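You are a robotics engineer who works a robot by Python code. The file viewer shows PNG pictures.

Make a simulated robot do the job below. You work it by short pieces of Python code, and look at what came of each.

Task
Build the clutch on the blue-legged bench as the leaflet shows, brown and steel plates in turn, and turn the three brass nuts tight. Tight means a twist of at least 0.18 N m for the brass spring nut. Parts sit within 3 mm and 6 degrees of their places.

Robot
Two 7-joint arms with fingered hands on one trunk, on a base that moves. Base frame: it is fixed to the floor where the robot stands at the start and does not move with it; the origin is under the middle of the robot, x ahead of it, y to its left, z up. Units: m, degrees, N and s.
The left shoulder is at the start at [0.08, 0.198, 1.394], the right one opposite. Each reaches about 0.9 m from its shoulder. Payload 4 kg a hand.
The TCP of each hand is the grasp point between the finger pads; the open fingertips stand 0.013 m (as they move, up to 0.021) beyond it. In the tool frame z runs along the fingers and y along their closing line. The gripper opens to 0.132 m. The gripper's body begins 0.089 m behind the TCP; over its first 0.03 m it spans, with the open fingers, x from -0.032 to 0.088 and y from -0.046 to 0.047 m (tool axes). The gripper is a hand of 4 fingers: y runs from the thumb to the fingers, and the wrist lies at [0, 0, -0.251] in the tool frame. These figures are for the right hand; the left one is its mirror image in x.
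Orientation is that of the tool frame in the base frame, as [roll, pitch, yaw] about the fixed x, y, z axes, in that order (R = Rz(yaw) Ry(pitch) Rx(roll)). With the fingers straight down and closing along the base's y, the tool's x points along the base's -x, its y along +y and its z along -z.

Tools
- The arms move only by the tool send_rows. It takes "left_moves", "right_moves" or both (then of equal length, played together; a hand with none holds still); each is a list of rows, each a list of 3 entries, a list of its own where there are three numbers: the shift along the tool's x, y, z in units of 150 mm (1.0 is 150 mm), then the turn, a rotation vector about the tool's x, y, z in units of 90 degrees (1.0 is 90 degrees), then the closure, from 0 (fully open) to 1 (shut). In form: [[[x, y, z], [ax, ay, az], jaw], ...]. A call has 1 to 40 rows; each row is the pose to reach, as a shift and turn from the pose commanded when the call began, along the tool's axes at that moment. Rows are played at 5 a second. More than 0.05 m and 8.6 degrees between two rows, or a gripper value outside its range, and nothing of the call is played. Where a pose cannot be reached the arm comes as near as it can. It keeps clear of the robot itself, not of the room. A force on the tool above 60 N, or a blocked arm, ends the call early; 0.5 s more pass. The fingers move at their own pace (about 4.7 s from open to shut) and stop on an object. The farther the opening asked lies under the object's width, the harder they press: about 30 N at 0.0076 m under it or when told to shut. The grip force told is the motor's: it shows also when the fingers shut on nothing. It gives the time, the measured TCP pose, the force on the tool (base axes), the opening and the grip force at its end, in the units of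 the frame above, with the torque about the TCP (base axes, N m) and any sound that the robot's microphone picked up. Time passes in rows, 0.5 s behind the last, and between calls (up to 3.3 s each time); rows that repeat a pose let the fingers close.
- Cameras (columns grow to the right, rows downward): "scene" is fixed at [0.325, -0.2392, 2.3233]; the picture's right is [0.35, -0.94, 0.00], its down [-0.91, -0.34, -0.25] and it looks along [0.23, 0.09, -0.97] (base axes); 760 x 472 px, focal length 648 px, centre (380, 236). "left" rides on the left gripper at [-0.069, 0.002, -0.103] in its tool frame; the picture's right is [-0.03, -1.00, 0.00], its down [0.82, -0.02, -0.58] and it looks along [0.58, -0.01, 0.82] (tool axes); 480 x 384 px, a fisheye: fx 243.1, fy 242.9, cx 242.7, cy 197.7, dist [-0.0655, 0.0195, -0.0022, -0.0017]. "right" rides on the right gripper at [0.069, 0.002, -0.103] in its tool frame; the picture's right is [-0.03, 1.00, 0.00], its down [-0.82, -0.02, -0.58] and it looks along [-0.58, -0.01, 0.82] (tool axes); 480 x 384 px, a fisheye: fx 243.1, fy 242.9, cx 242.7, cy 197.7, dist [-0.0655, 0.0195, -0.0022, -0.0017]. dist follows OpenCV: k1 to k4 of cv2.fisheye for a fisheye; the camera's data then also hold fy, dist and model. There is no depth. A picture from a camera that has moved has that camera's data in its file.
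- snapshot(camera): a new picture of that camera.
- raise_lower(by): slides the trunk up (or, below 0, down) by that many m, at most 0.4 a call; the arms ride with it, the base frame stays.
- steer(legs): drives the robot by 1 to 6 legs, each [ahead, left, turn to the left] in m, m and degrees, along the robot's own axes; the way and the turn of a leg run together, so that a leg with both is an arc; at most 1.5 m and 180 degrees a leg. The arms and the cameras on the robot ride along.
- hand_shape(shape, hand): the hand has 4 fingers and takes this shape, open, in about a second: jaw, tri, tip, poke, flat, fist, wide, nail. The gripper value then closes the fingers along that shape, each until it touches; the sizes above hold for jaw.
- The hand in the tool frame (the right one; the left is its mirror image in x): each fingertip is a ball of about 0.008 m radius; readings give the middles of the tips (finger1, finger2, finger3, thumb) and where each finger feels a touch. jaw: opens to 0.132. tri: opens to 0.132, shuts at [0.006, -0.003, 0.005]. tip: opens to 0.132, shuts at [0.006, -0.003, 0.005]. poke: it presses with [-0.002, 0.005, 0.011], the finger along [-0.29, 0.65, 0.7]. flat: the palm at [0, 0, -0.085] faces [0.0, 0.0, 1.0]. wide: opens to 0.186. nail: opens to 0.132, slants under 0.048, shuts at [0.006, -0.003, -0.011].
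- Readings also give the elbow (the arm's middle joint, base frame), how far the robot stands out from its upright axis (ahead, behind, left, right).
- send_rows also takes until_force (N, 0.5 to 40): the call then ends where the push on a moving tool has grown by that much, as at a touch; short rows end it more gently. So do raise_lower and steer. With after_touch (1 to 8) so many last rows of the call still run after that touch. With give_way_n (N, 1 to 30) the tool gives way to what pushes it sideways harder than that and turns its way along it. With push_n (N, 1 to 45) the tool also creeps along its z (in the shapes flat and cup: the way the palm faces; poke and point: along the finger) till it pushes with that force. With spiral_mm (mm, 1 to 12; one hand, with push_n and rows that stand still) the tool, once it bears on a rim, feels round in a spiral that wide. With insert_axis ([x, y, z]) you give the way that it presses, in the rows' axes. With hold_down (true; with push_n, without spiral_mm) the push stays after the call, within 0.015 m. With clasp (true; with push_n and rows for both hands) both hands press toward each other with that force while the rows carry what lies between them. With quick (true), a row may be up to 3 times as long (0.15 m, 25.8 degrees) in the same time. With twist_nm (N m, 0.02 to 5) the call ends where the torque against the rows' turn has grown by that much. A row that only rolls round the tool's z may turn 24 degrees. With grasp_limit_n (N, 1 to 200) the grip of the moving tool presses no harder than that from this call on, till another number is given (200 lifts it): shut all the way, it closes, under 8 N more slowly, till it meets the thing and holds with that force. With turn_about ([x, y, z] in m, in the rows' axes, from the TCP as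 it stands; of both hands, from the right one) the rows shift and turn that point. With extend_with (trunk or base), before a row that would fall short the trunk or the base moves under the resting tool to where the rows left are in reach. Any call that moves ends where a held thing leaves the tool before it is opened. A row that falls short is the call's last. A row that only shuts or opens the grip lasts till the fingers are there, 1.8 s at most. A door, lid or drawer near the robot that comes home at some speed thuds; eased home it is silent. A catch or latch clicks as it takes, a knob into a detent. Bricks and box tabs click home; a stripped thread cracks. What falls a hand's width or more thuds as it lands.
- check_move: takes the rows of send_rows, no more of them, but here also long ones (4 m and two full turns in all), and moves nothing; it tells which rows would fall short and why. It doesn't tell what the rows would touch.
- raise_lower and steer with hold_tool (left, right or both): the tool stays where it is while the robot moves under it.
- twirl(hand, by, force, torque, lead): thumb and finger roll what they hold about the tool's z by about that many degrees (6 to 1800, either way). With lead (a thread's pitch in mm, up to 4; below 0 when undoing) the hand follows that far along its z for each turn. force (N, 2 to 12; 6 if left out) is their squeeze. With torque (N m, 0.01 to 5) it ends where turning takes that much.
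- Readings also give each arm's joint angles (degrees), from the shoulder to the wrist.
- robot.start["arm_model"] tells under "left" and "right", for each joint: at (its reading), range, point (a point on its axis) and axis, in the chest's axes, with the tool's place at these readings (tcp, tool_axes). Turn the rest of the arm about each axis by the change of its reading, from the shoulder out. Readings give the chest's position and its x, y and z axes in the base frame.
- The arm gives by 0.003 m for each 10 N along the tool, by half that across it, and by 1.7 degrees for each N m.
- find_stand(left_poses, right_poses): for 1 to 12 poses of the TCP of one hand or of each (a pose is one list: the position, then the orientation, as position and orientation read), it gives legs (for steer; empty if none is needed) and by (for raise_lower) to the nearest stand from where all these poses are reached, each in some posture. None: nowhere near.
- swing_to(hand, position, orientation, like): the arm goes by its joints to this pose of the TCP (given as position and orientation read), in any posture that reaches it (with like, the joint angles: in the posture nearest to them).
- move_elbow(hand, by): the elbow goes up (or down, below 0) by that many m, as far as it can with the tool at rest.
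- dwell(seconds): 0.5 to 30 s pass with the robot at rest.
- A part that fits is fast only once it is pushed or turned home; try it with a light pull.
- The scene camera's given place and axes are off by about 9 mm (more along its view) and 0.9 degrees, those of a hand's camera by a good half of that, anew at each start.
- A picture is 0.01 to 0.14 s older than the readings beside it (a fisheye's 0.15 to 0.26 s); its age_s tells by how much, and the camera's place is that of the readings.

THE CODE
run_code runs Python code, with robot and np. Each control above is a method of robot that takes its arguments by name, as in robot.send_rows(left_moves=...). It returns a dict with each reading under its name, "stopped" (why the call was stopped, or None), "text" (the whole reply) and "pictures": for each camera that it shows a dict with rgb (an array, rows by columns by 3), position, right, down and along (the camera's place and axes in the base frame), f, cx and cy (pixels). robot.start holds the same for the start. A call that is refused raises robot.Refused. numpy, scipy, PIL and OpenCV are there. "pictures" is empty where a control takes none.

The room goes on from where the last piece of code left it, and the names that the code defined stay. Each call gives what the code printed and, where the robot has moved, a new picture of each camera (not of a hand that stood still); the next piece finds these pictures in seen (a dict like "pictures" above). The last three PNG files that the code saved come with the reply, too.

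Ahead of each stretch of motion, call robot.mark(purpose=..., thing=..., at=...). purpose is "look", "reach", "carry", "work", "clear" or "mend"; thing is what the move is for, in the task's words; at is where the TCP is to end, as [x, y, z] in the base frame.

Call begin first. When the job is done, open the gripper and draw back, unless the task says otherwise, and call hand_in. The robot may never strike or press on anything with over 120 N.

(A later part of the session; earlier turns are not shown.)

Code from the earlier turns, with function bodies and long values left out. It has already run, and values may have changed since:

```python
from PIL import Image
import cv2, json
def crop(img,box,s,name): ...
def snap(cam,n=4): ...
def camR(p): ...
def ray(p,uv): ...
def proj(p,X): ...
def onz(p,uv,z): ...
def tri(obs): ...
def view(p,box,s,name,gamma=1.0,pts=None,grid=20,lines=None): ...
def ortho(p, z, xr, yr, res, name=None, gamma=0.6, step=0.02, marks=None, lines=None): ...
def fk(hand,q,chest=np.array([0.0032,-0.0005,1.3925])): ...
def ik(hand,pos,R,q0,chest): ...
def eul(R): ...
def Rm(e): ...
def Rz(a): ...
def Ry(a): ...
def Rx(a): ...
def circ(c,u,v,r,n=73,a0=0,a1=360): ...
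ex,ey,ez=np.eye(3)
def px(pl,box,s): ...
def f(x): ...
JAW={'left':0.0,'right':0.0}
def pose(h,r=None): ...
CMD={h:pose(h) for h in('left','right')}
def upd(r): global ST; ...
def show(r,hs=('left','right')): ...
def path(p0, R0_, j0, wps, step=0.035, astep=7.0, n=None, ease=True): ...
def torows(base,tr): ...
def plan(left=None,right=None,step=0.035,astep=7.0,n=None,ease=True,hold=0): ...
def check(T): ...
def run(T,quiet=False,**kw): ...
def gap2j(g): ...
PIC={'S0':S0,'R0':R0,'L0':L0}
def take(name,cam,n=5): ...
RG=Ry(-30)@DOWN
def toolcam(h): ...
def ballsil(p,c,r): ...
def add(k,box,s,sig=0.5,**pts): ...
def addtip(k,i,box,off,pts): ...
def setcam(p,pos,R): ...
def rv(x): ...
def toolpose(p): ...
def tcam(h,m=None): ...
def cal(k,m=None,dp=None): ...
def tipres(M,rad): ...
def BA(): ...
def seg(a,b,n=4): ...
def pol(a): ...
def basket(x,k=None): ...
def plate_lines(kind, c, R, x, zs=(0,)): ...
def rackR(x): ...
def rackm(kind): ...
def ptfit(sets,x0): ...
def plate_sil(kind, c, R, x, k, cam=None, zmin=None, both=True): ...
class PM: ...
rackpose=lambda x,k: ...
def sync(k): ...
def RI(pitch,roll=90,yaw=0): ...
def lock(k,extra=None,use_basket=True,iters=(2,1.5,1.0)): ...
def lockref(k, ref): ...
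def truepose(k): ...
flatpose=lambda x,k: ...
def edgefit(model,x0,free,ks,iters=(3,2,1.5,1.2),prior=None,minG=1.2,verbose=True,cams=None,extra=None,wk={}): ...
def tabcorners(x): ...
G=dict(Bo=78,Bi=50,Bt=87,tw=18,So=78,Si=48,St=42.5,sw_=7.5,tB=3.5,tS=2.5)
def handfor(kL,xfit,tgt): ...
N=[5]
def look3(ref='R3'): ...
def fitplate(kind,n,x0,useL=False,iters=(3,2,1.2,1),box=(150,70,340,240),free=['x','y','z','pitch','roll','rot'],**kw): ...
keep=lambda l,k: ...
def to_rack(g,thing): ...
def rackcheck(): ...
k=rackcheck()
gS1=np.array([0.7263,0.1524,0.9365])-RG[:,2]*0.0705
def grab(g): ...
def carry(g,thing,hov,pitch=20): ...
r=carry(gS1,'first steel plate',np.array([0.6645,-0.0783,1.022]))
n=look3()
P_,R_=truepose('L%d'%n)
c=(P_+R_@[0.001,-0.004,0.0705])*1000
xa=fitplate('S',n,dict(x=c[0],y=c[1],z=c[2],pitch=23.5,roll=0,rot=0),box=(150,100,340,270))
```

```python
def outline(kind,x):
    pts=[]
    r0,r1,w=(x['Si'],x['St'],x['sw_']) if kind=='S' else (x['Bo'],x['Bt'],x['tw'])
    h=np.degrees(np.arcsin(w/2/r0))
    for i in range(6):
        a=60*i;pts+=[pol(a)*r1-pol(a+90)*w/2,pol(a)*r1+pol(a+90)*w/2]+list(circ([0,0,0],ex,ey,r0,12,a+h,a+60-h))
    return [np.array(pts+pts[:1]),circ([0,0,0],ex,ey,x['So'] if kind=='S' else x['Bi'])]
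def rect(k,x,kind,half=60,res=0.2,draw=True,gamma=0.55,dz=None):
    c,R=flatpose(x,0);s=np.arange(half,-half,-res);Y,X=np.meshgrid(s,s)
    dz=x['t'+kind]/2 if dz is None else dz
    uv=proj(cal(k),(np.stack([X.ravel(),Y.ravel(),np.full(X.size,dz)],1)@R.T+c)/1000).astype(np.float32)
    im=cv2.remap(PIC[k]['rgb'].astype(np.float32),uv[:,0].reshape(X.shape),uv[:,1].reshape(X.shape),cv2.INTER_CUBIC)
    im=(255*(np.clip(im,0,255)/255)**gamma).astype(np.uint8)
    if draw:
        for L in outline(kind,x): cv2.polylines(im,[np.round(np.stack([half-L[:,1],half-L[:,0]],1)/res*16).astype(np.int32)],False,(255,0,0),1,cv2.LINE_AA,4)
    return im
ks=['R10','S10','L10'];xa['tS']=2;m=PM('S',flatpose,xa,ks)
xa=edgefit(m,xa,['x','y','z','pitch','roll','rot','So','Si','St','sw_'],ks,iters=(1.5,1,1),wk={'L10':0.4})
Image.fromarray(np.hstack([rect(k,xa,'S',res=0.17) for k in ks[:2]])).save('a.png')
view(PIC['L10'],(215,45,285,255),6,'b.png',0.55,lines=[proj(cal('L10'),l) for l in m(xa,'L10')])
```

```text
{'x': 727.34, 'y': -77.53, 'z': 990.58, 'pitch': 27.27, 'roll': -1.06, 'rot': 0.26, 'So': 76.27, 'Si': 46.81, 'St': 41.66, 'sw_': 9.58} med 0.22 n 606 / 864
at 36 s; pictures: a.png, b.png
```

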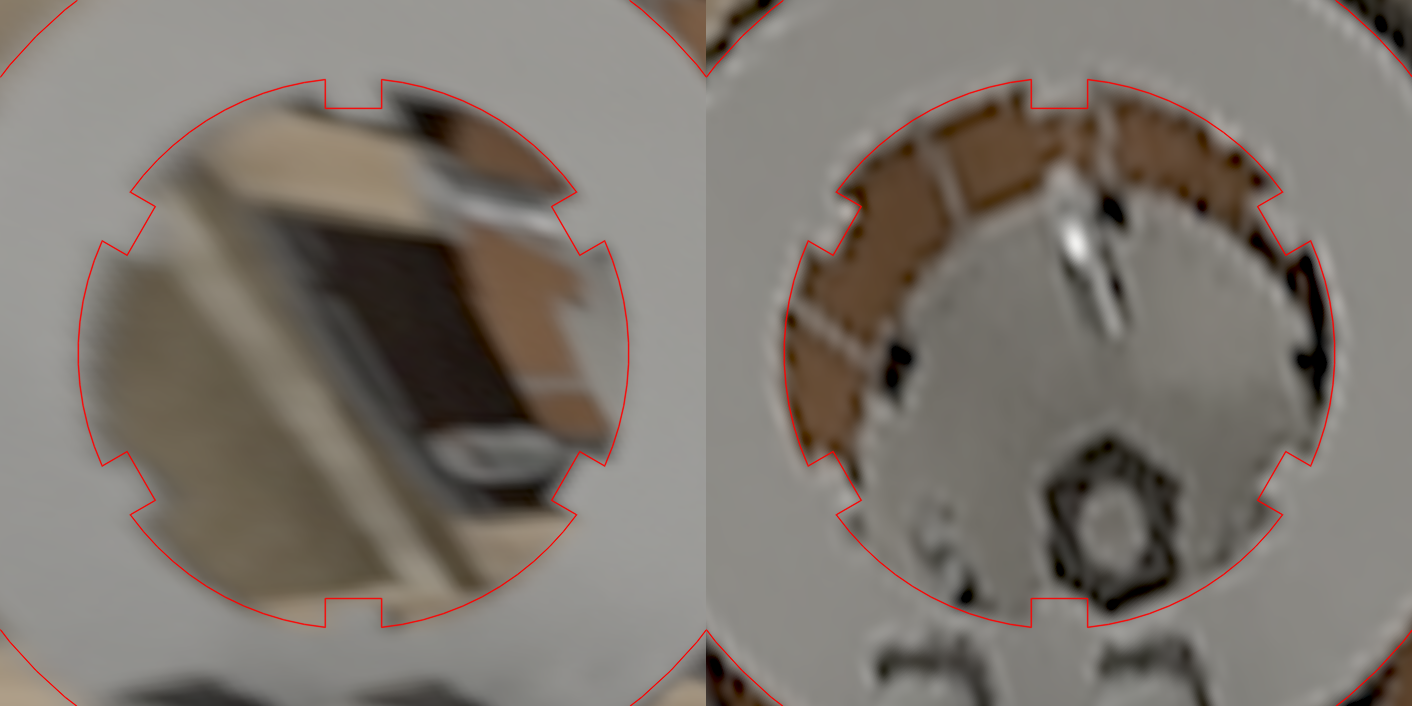

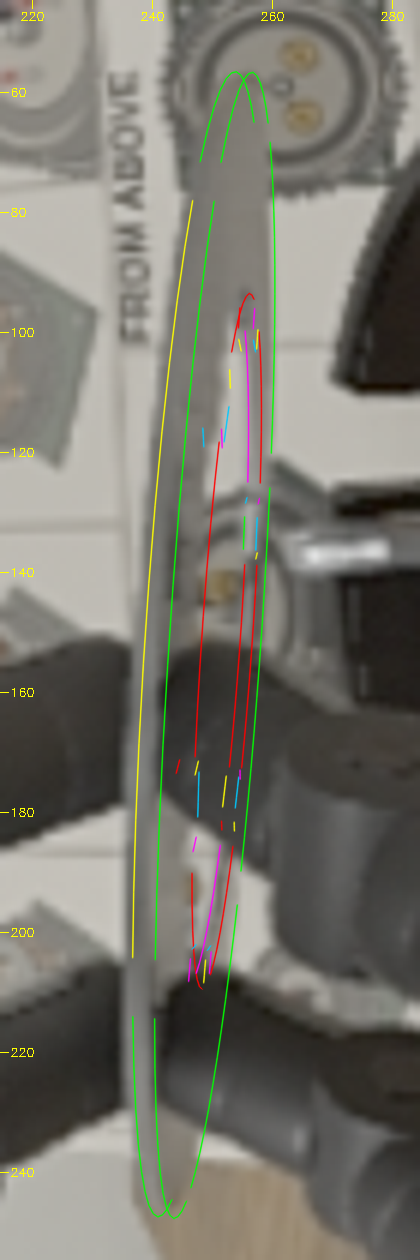

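```python
G.update(So=76.1,Si=47,St=41.8,sw_=9,tS=2.3)
xa['rot']=0.4
sync('L10')
th=23.0
tgt=dict(x=725.7+76-76*np.cos(np.radians(th))+0.3,y=-77.3,z=909.25+1.1+76*np.sin(np.radians(th))+1.0,pitch=th,roll=0,rot=-0.2)
p_,R_=handfor('L10',xa,tgt);print(tgt,p_,eul(R_))
robot.mark(purpose='carry',thing='first steel plate',at=p_.tolist())
r=run(plan(left=[(p_,R_,1)],step=0.008))
n=look3();xb=fitplate('S',n,tgt,useL=True,wk={'L%d'%n:0.3})
Image.fromarray(np.hstack([rect(k,xb,'S',res=0.17) for k in ('R%d'%n,'S%d'%n)])).save('b.png')
view(PIC['R%d'%n],(170,90,310,210),9,'c.png',0.55)
```

```text
{'x': np.float64(732.0416311376146), 'y': -77.3, 'z': np.float64(941.0455657651848), 'pitch': 23.0, 'roll': 0, 'rot': -0.2} [ 0.6677 -0.079   0.9672] [105.6594  -0.6002  89.5484]
t 37.8 stopped: None
  left [ 0.6696 -0.0764  0.9675] [105.9, -0.9, 89.3] F [0.0, 0.2, -1.6] T [0.02, 0.09, 0.02] gap 0.0 grip 30.5
   left_touch : [[-0.0188, 0.0025, 0.0038], [0.0176, 0.002, 0.004], [0.0187, -0.0004, 0.0051], [-0.0183, 0.0005, 0.0053]]
   left joints allow a turn about the tool's z of : [60.0, -290.0]
  meas-cmd left [1.8571 2.583  0.3211] [ 0.3   0.24 -0.25] 
lockref R11 [-0.32 -0.91  0.16 -0.01 -0.04 -0.04]
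lock L11 [-0.24  0.12 -0.05 -0.01  0.01  0.02]
{'x': 731.25, 'y': -76.56, 'z': 941.77, 'pitch': 23.23, 'roll': 0.4, 'rot': 0.23} med 0.19 n 560 / 864
tool [ 0.668  -0.0763  0.967 ] [105.9603  -0.9026  89.3139] plate in tool [ 0.1464 -6.8687 67.7232]
at 38 s; pictures: scene, left, a.png, b.png, c.png
```

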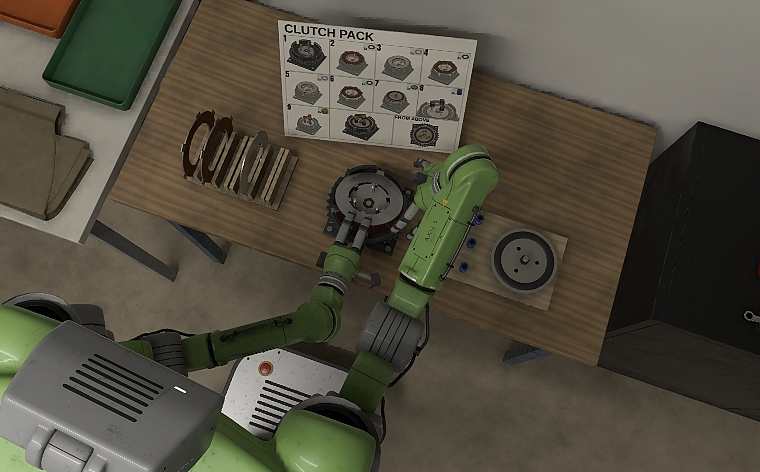

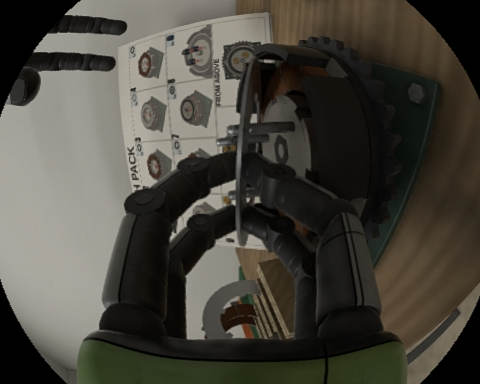

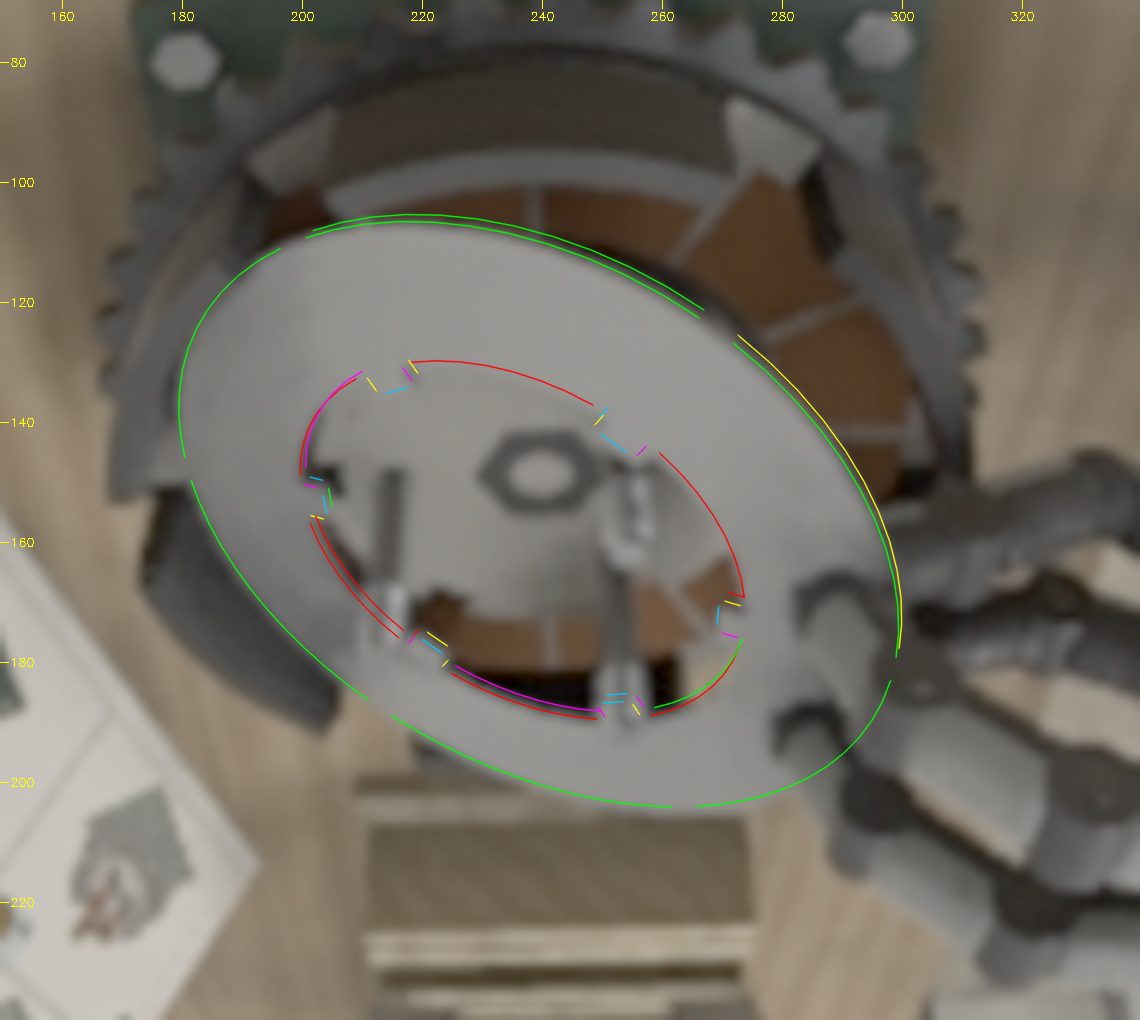

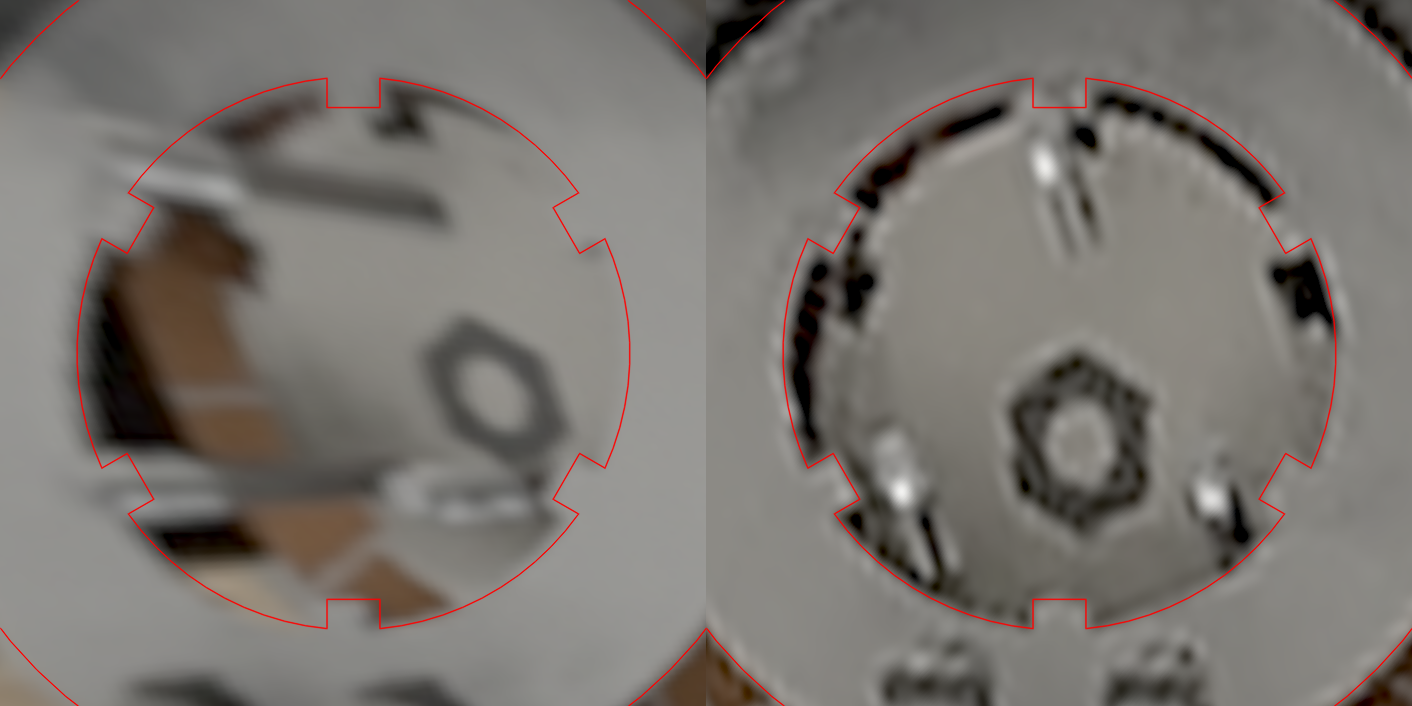

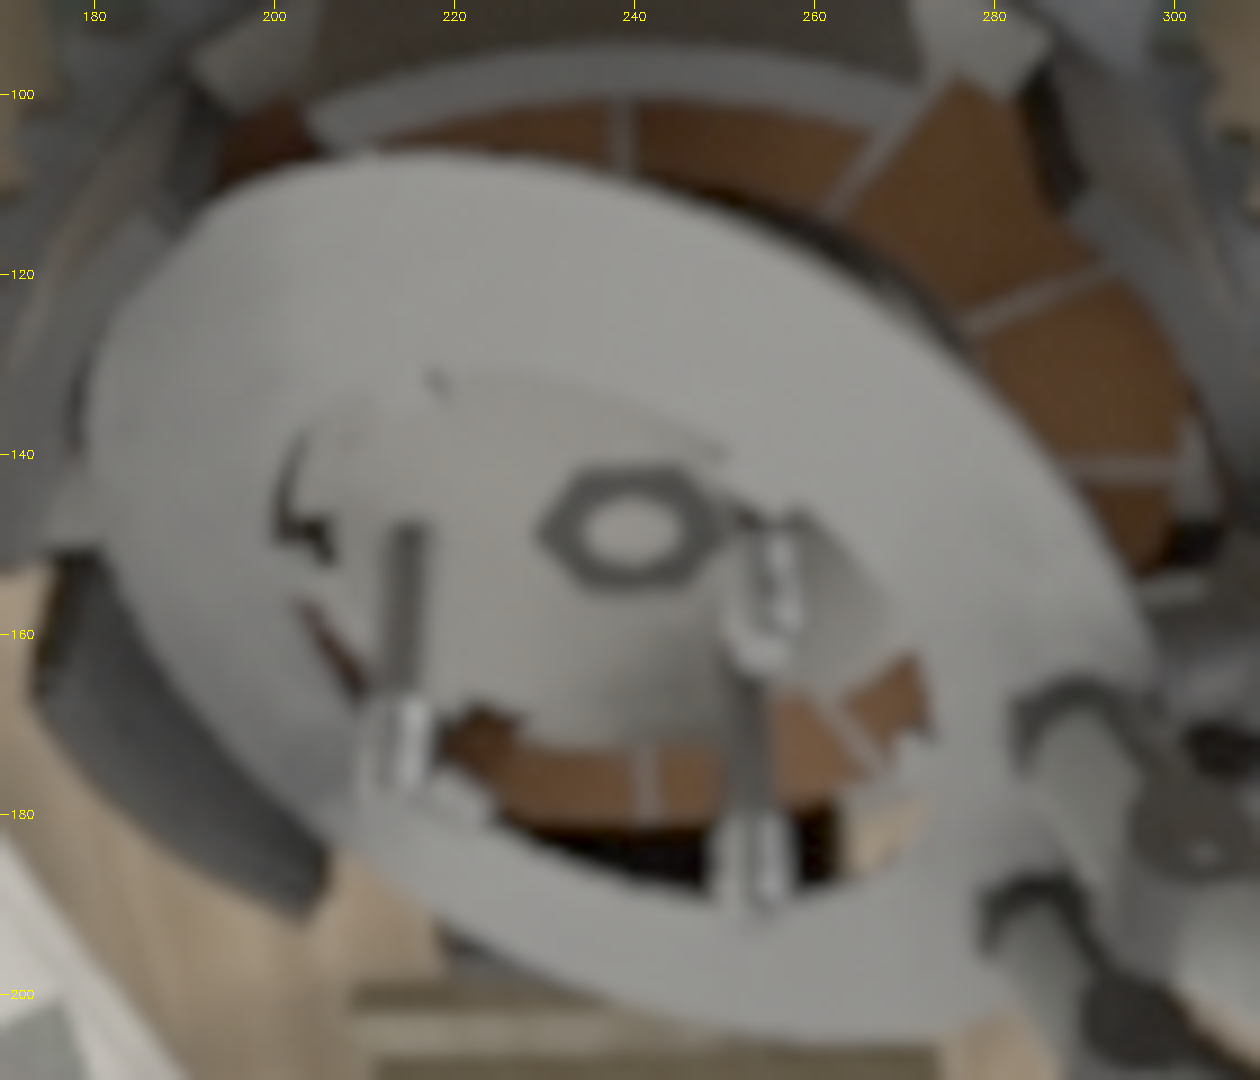

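```python
sync('L11')
def hinge_rows(xH,zH,dy,sched,jopen,yaw_fix=0):
    p0,R0_=CMD['left'];phi0=np.degrees(np.arcsin(-R0_[2,2]));b0=(p0+R0_@[0,-0.0056,0.0045])*1000
    s0=np.hypot(xH-b0[0],b0[2]-2-zH);th0=np.degrees(np.arctan2(b0[2]-2-zH,xH-b0[0]));tr=[]
    for phi,yb,z in sched:
        th=np.degrees(np.arcsin((z-zH)/s0));s=s0+7.5*np.radians(phi-phi0+(yb-5.6)*0.35-(th-th0))
        b=np.array([xH-np.sqrt(s*s-(z-zH)**2),b0[1]+dy,z]);R=Ry(phi-phi0)@R0_
        tr.append((b/1000-R@[0,-yb/1000,0.0045],R,1.0 if yb<6 else jopen))
    print('s0',s0,'s',s,'ball',b);return tr
jo=gap2j(0.013)
tr=hinge_rows(801.1,909.25,-1.0,[(17,5.6,959.8),(19,5.6,958.3),(21.5,5.6,956.5),(25,8.4,955.5),(29,11.2,954),(33,14.2,952.5),(37,14.2,950.5),(40.5,14.2,948.5),(42,14.2,947.5)],jo)
robot.mark(purpose='carry',thing='first steel plate',at=tr[-1][0].tolist())
r=run({'left':tr})
n=look3();xc=fitplate('S',n,dict(x=729.5,y=-77.3,z=934.5,pitch=18.5,roll=0,rot=0),useL=True,wk={'L%d'%n:0.5})
view(PIC['R%d'%n],(170,90,330,220),8,'c.png',0.55)
view(PIC['L%d'%n],(100,30,380,280),4,'b.png',0.55)
```

```text
s0 139.2393658817148 s 143.65912079779815 ball [662.6266 -77.2788 947.5   ]
t 40.1 stopped: None
  left [ 0.6695 -0.0784  0.961 ] [131.8, -0.2, 88.9] F [0.5, -0.4, -0.6] T [0.01, -0.04, -0.04] gap 0.0119 grip 5.7
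   left_touch : [[-0.0178, 0.001, 0.0049], [0.0179, -0.0003, 0.005], [0.0185, -0.004, 0.0007], [-0.0176, -0.004, 0.0013]]
   left joints allow a turn about the tool's z of : [20.0, -330.0]
  meas-cmd left [ 0.7187 -0.8918 -0.0631] [-0.31 -0.2  -0.09] 
lockref R12 [-0.53 -0.74  0.2   0.02 -0.06 -0.07]
lock L12 [-0.31 -0.6   0.99 -0.01  0.02  0.03]
{'x': 731.18, 'y': -78.79, 'z': 934.07, 'pitch': 18.33, 'roll': 1.16, 'rot': -0.6} med 0.24 n 650 / 864
tool [ 0.669  -0.0795  0.9623] [131.7725  -0.2755  88.9535] plate in tool [ 1.7047 20.3739 65.1608]
at 40 s; pictures: scene, left, a.png, c.png, b.png
```

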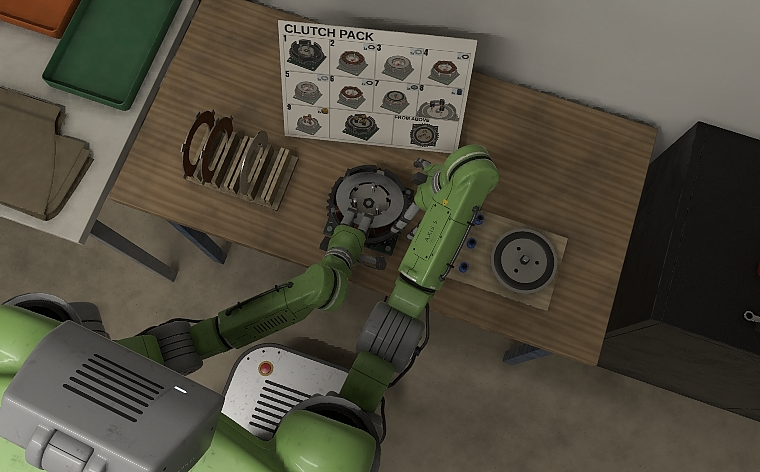

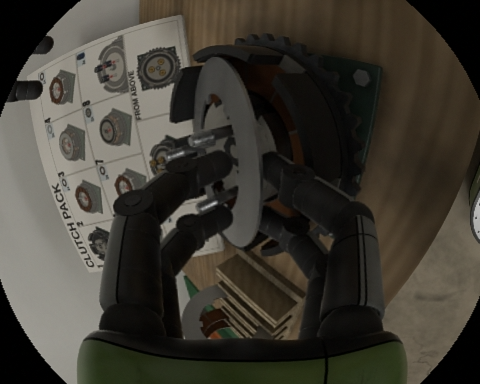

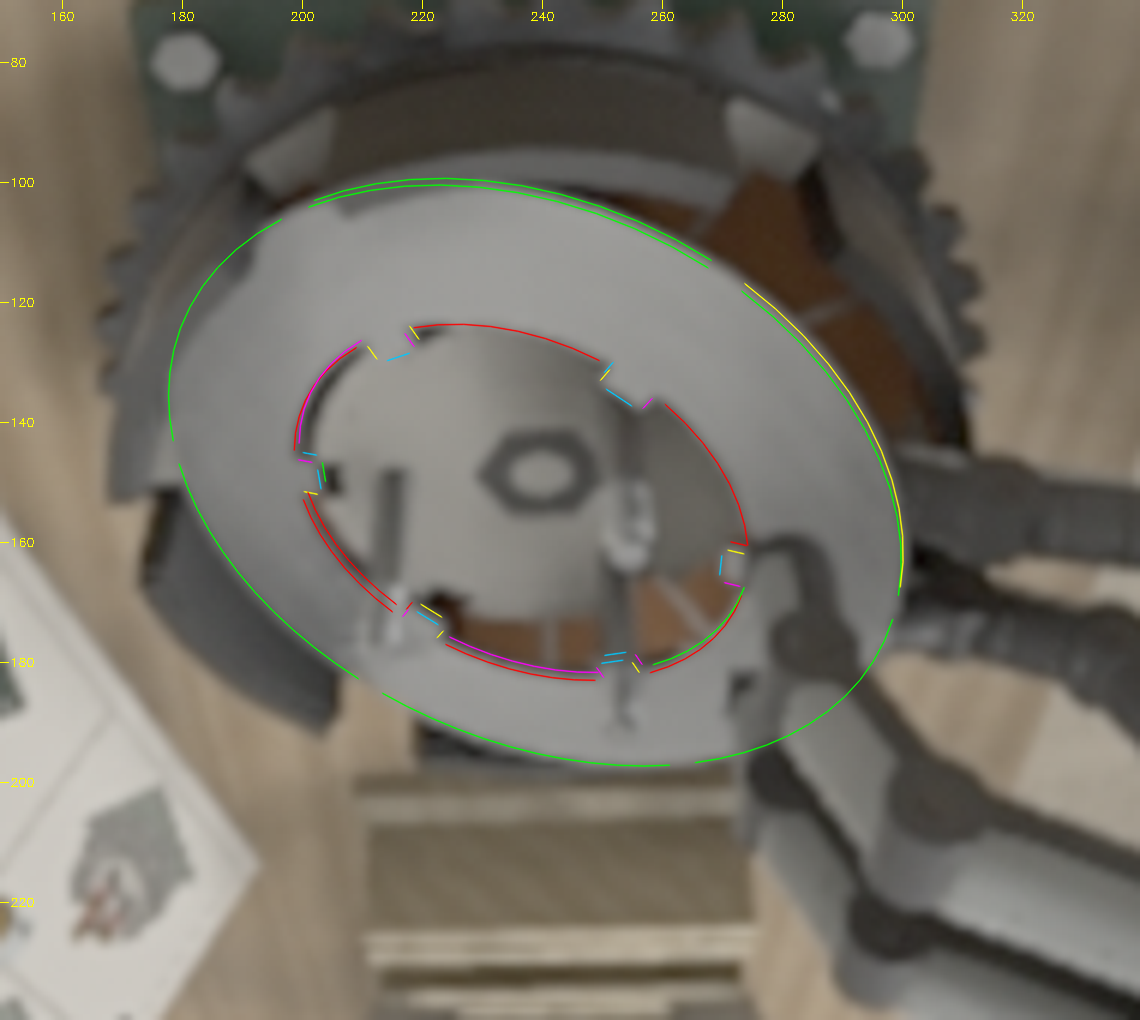

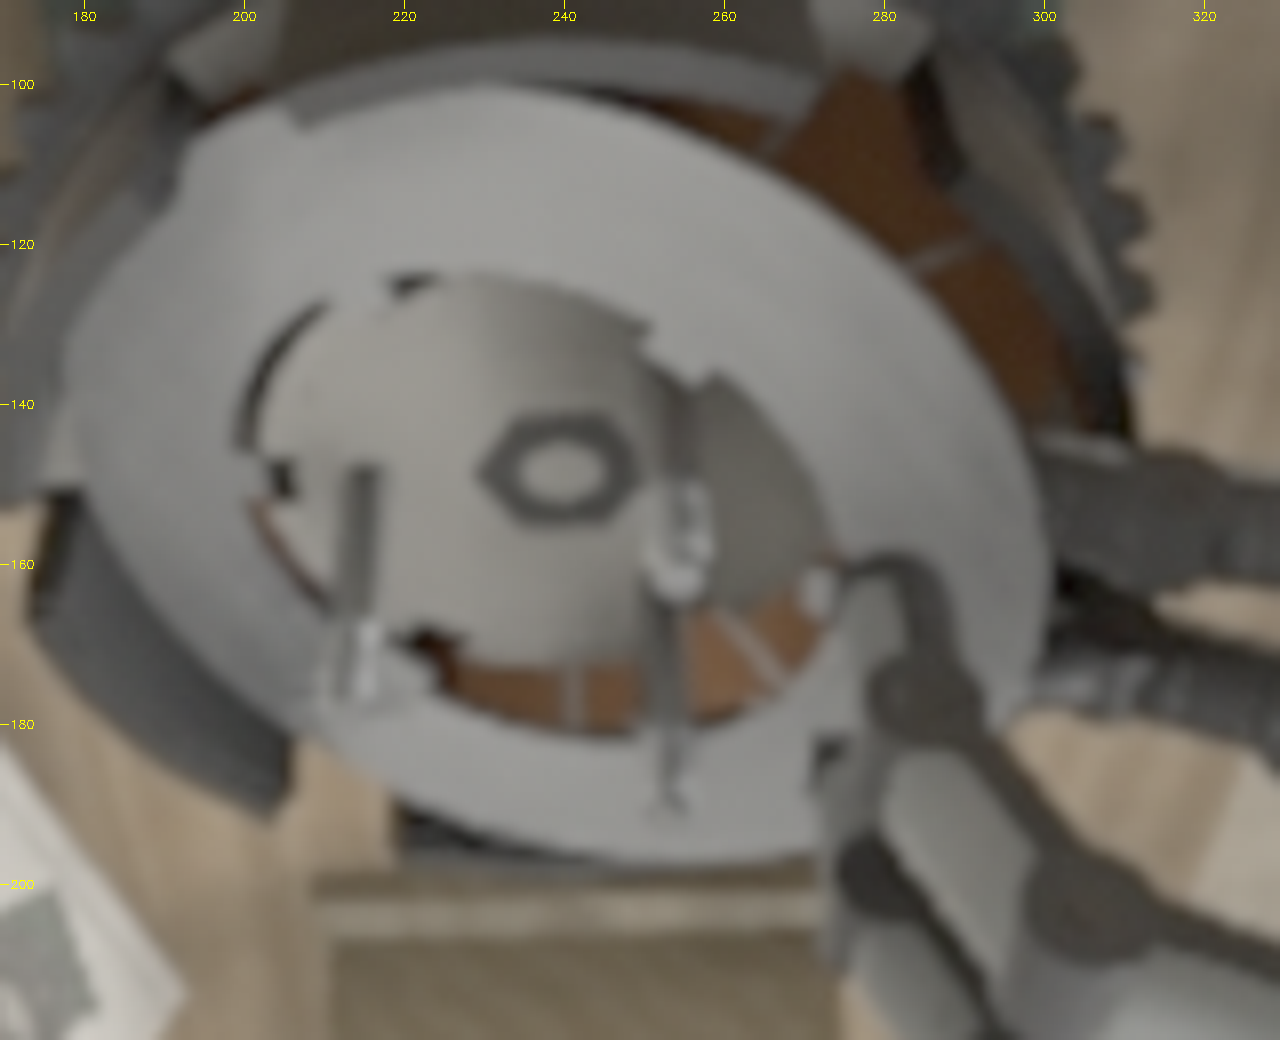

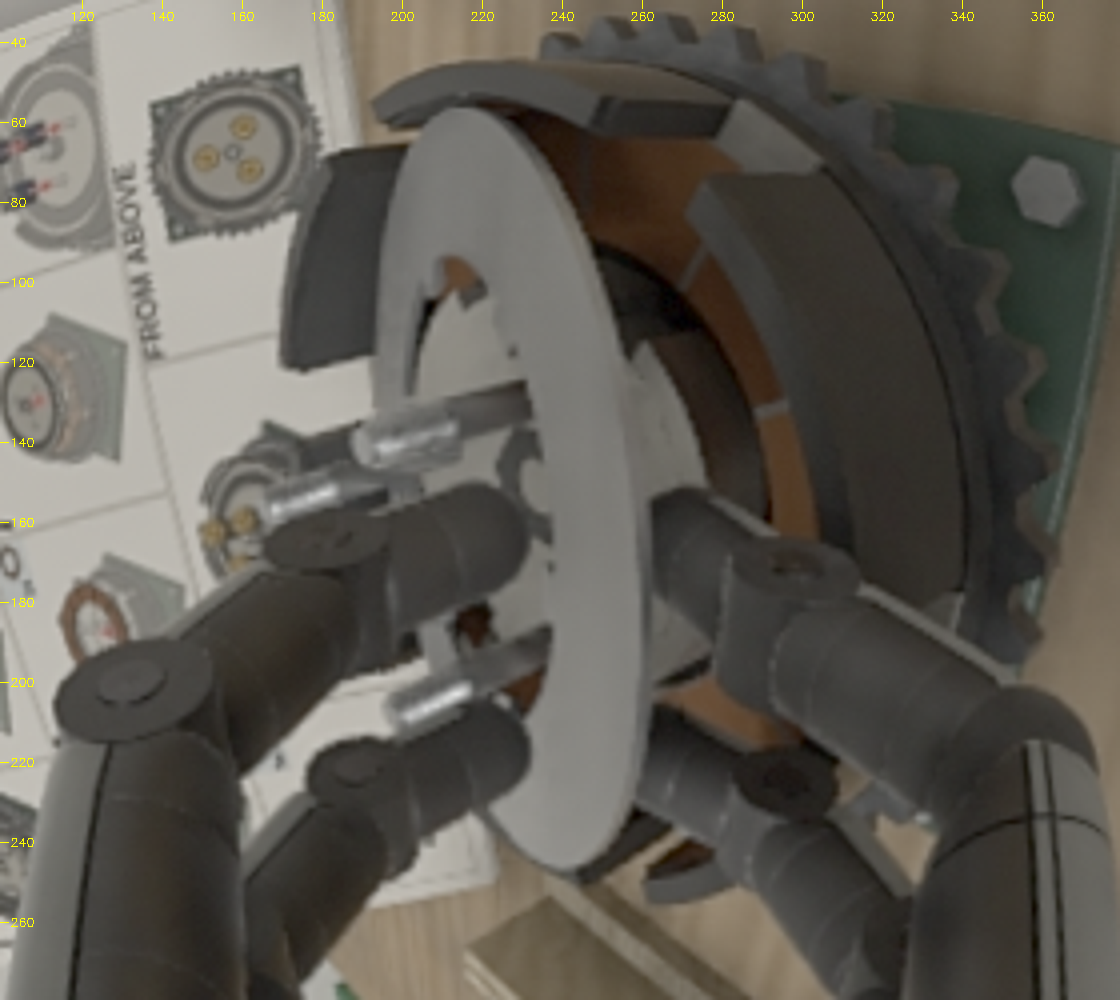

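```python
print(r['text'])
p_,R_=CMD['left']
tr=[(p_+np.array([-0.003,0.0013,-0.0008])*f,Rz(0.4*f)@R_,jo) for f in(0.35,0.75,1)]
r=run({'left':tr})
n=look3();xd=fitplate('S',n,dict(x=728.5,y=-77.5,z=934,pitch=18.2,roll=0.8,rot=0),useL=True,wk={'L%d'%n:0.5})
view(PIC['R%d'%n],(170,90,330,220),8,'c.png',0.55)
view(PIC['L%d'%n],(100,30,380,280),4,'b.png',0.55)
```

```text
time_s: 40.1
left_position: [0.6695, -0.0784, 0.961]
left_orientation: [131.8, -0.2, 88.9]
left_ft_force: [0.5, -0.4, -0.6]
left_ft_torque: [0.01, -0.04, -0.04]
left_finger_gap: 0.0119
left_gripper_force: 5.7
left_shape: jaw
left_fingertips: [[-0.0183, 0.0063, 0.002], [0.0179, 0.0057, 0.0031], [0.018, -0.0098, 0.003], [-0.0181, -0.0103, 0.0032]]
left_touch: [[-0.0178, 0.001, 0.0049], [0.0179, -0.0003, 0.005], [0.0185, -0.004, 0.0007], [-0.0176, -0.004, 0.0013]]
left_joint angles: [-48.7, -15.4, 39.9, 77.5, 120.2, 82.2, -153.2]
left_elbow: [0.2764, 0.1561, 1.1002]
right_position: [0.7222, -0.1807, 1.0627]
right_orientation: [-179.7, 20.1, -90.0]
right_ft_force: [-0.7, -0.2, -0.4]
right_ft_torque: [0.02, 0.0, 0.0]
right_finger_gap: 0.1321
right_gripper_force: 0.0
right_shape: jaw
right_fingertips: [[0.0181, 0.0739, 0.0053], [-0.0183, 0.0745, 0.0049], [-0.0179, -0.0748, 0.005], [0.0189, -0.0735, 0.0049]]
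right_joint angles: [8.0, 5.5, 68.6, 37.3, 141.9, 147.5, -59.6]
right_elbow: [0.4267, -0.2224, 1.2213]
left joints allow a turn about the tool's z of: [20.0, -330.0]
trunk travel left (down, up): [-0.807, 0.033]
robot x, y, heading: [0.1627, -0.0023, 0.0]
stands out: [0.647, 0.275, 0.313, 0.32]
chest position: [0.162, -0.0011, 1.4014]
chest axes: [[1.0, 0.0, -0.0022], [0.0, 1.0, 0.0008], [0.0022, -0.0008, 1.0]]
t 41.2 stopped: None
  left [ 0.6678 -0.0774  0.9611] [131.7, -0.3, 89.6] F [0.4, 0.3, 0.1] T [0.0, 0.02, -0.03] gap 0.0083 grip 0.2
   left_touch : [None, None, [0.0183, -0.0049, 0.0023], None]
   left joints allow a turn about the tool's z of : [20.0, -330.0]
  meas-cmd left [ 2.0187 -1.1918  0.8369] [-0.21 -0.3   0.21] 
lockref R13 [-0.46 -0.75  0.29  0.01 -0.05 -0.07]
lock L13 [-0.38 -1.    0.08  0.04  0.03 -0.01]
{'x': 731.02, 'y': -78.18, 'z': 934.04, 'pitch': 18.41, 'roll': 1.13, 'rot': -1.04} med 0.19 n 660 / 864
tool [ 0.6664 -0.0782  0.9605] [131.7512  -0.3439  89.5197] plate in tool [ 0.428  23.2731 65.876 ]
at 41 s; pictures: scene, left, a.png, c.png, b.png
```

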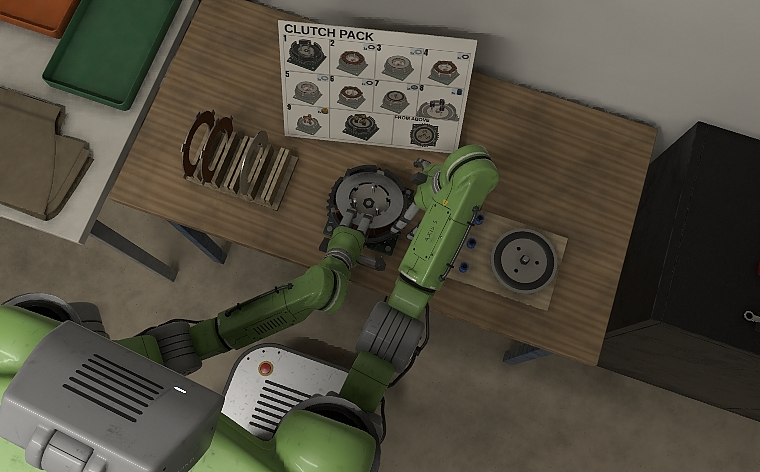

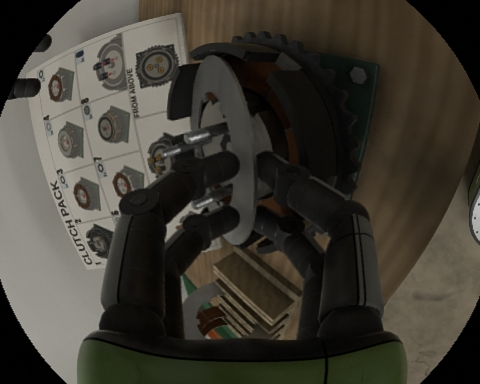

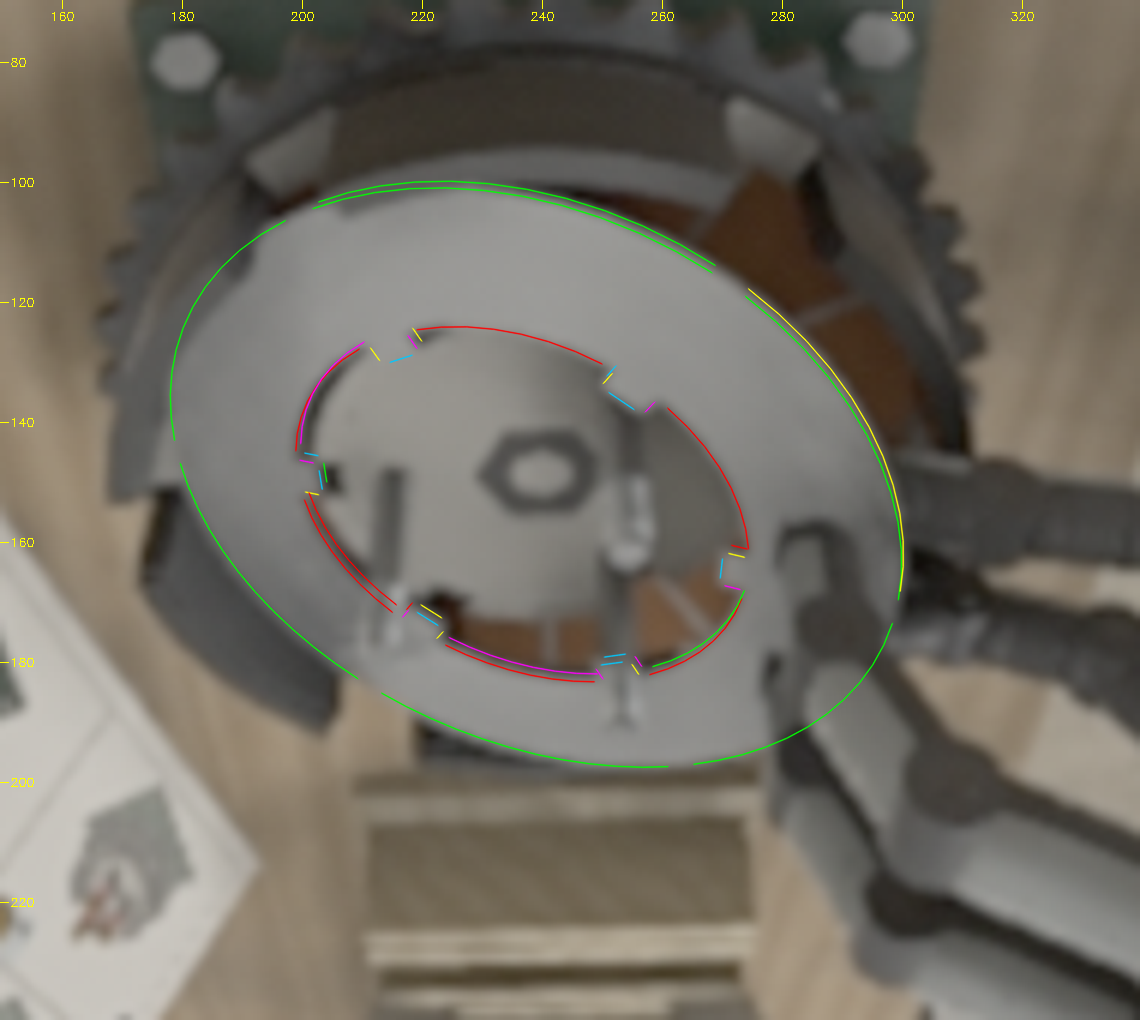

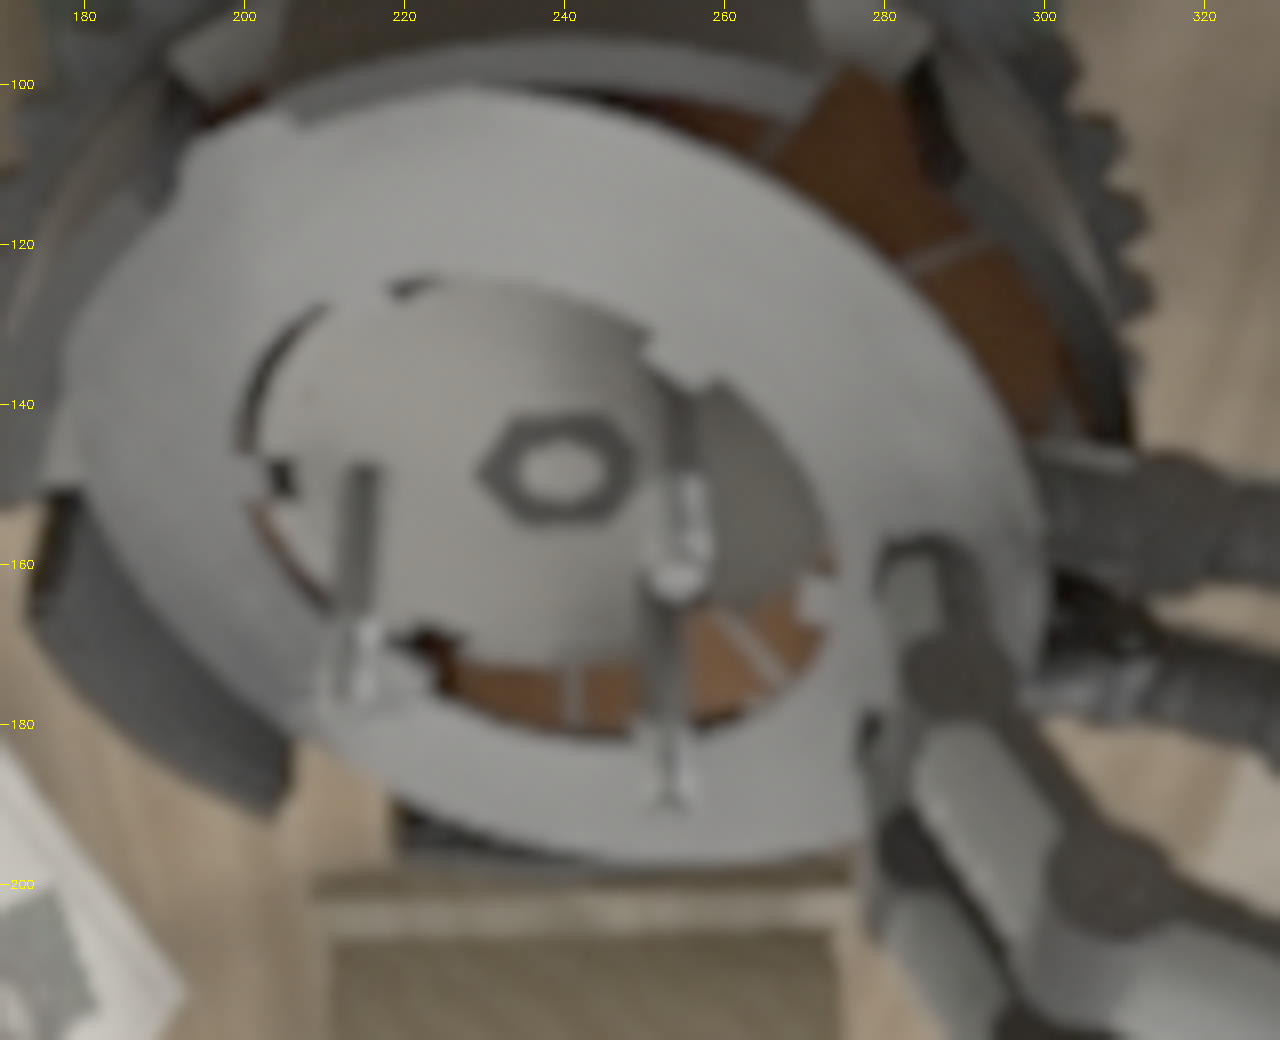

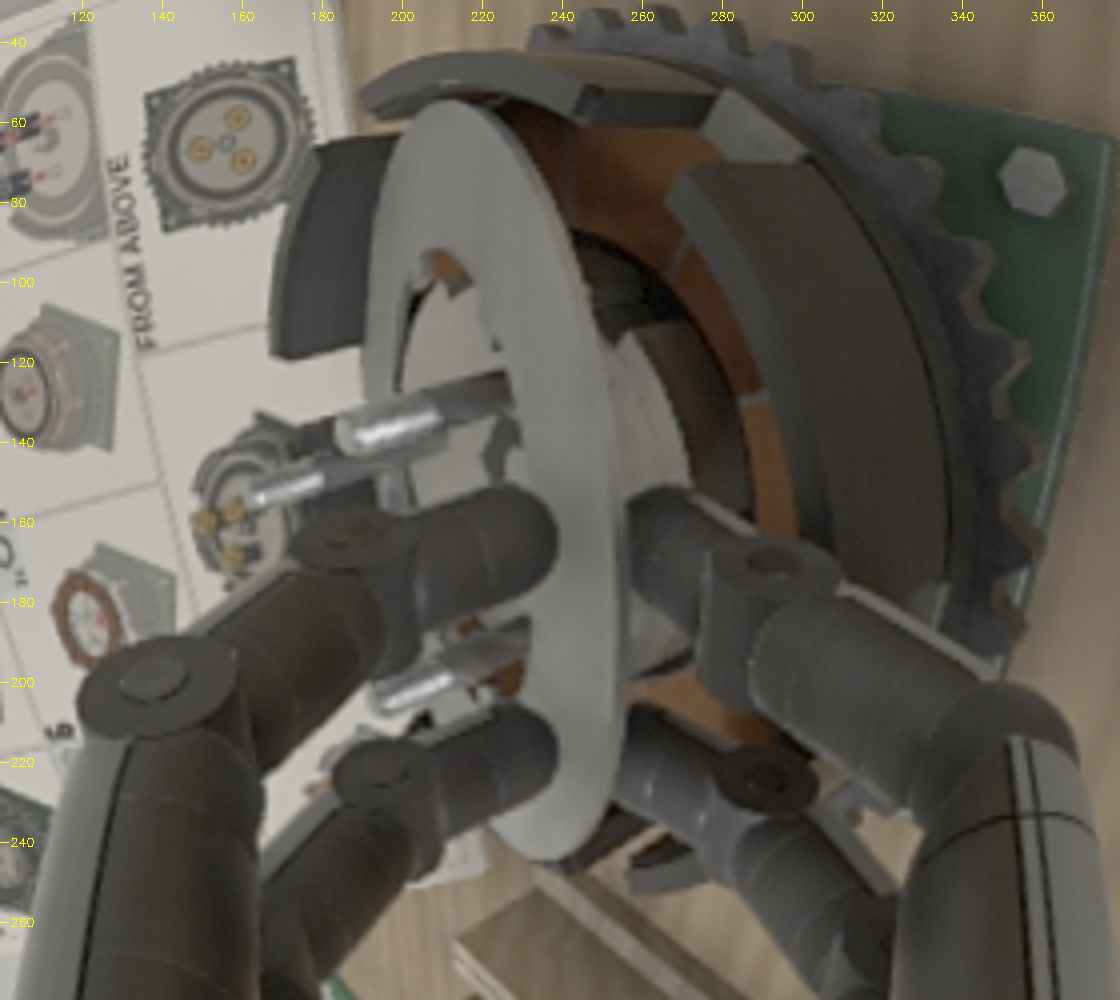

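```python
print(r['left_fingertips'])
p_,R_=CMD['left']
robot.mark(purpose='mend',thing='first steel plate',at=(p_-R_[:,1]*0.003).tolist())
tr=[(p_-R_[:,1]*0.0015,R_,1.0),(p_-R_[:,1]*0.003,R_,1.0),(p_-R_[:,1]*0.003,R_,1.0),(p_-R_[:,1]*0.003,R_,1.0)]
r=run({'left':tr});print(r['left_fingertips'])
n=look3();xd=fitplate('S',n,dict(x=731,y=-78.2,z=934,pitch=18.4,roll=0.8,rot=-1),useL=True,wk={'L%d'%n:0.7})
```

```text
[[-0.0182, 0.0093, 0.0054], [0.0181, 0.009, 0.0036], [0.0178, -0.0119, 0.0047], [-0.018, -0.0121, 0.0051]]
t 42.1 stopped: None
  left [ 0.6653 -0.0754  0.9594] [131.0, -0.3, 89.6] F [0.6, -0.6, 1.4] T [0.03, -0.42, 0.01] gap 0.007 grip 30.0
   left_mean force : [0.66, -0.23, 1.65]
   left_touch : [[-0.0194, 0.001, 0.0093], [0.0184, 0.0012, 0.0086], [0.0182, -0.0044, 0.0022], [-0.0177, -0.0039, 0.0008]]
   right_mean force : [-0.01, 0.34, -0.09]
   left joints allow a turn about the tool's z of : [20.0, -330.0]
  meas-cmd left [1.5258 0.7669 1.3662] [-0.22 -1.    0.21] 
[[-0.0184, 0.0052, 0.0037], [0.0177, 0.0049, 0.003], [0.0177, -0.0076, 0.0038], [-0.0179, -0.0073, 0.0035]]
lockref R14 [-0.69 -0.78  0.09 -0.01 -0.11 -0.03]
lock L14 [ 0.17 -0.92  0.24 -0.03  0.04  0.01]
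{'x': 728.5, 'y': -77.47, 'z': 933.98, 'pitch': 18.75, 'roll': 0.33, 'rot': -1.31} med 0.23 n 676 / 864
tool [ 0.6644 -0.0773  0.9593] [131.0018  -0.2761  89.5673] plate in tool [ 0.1723 22.9548 65.0134]
at 42 s; pictures: scene, a.png
```

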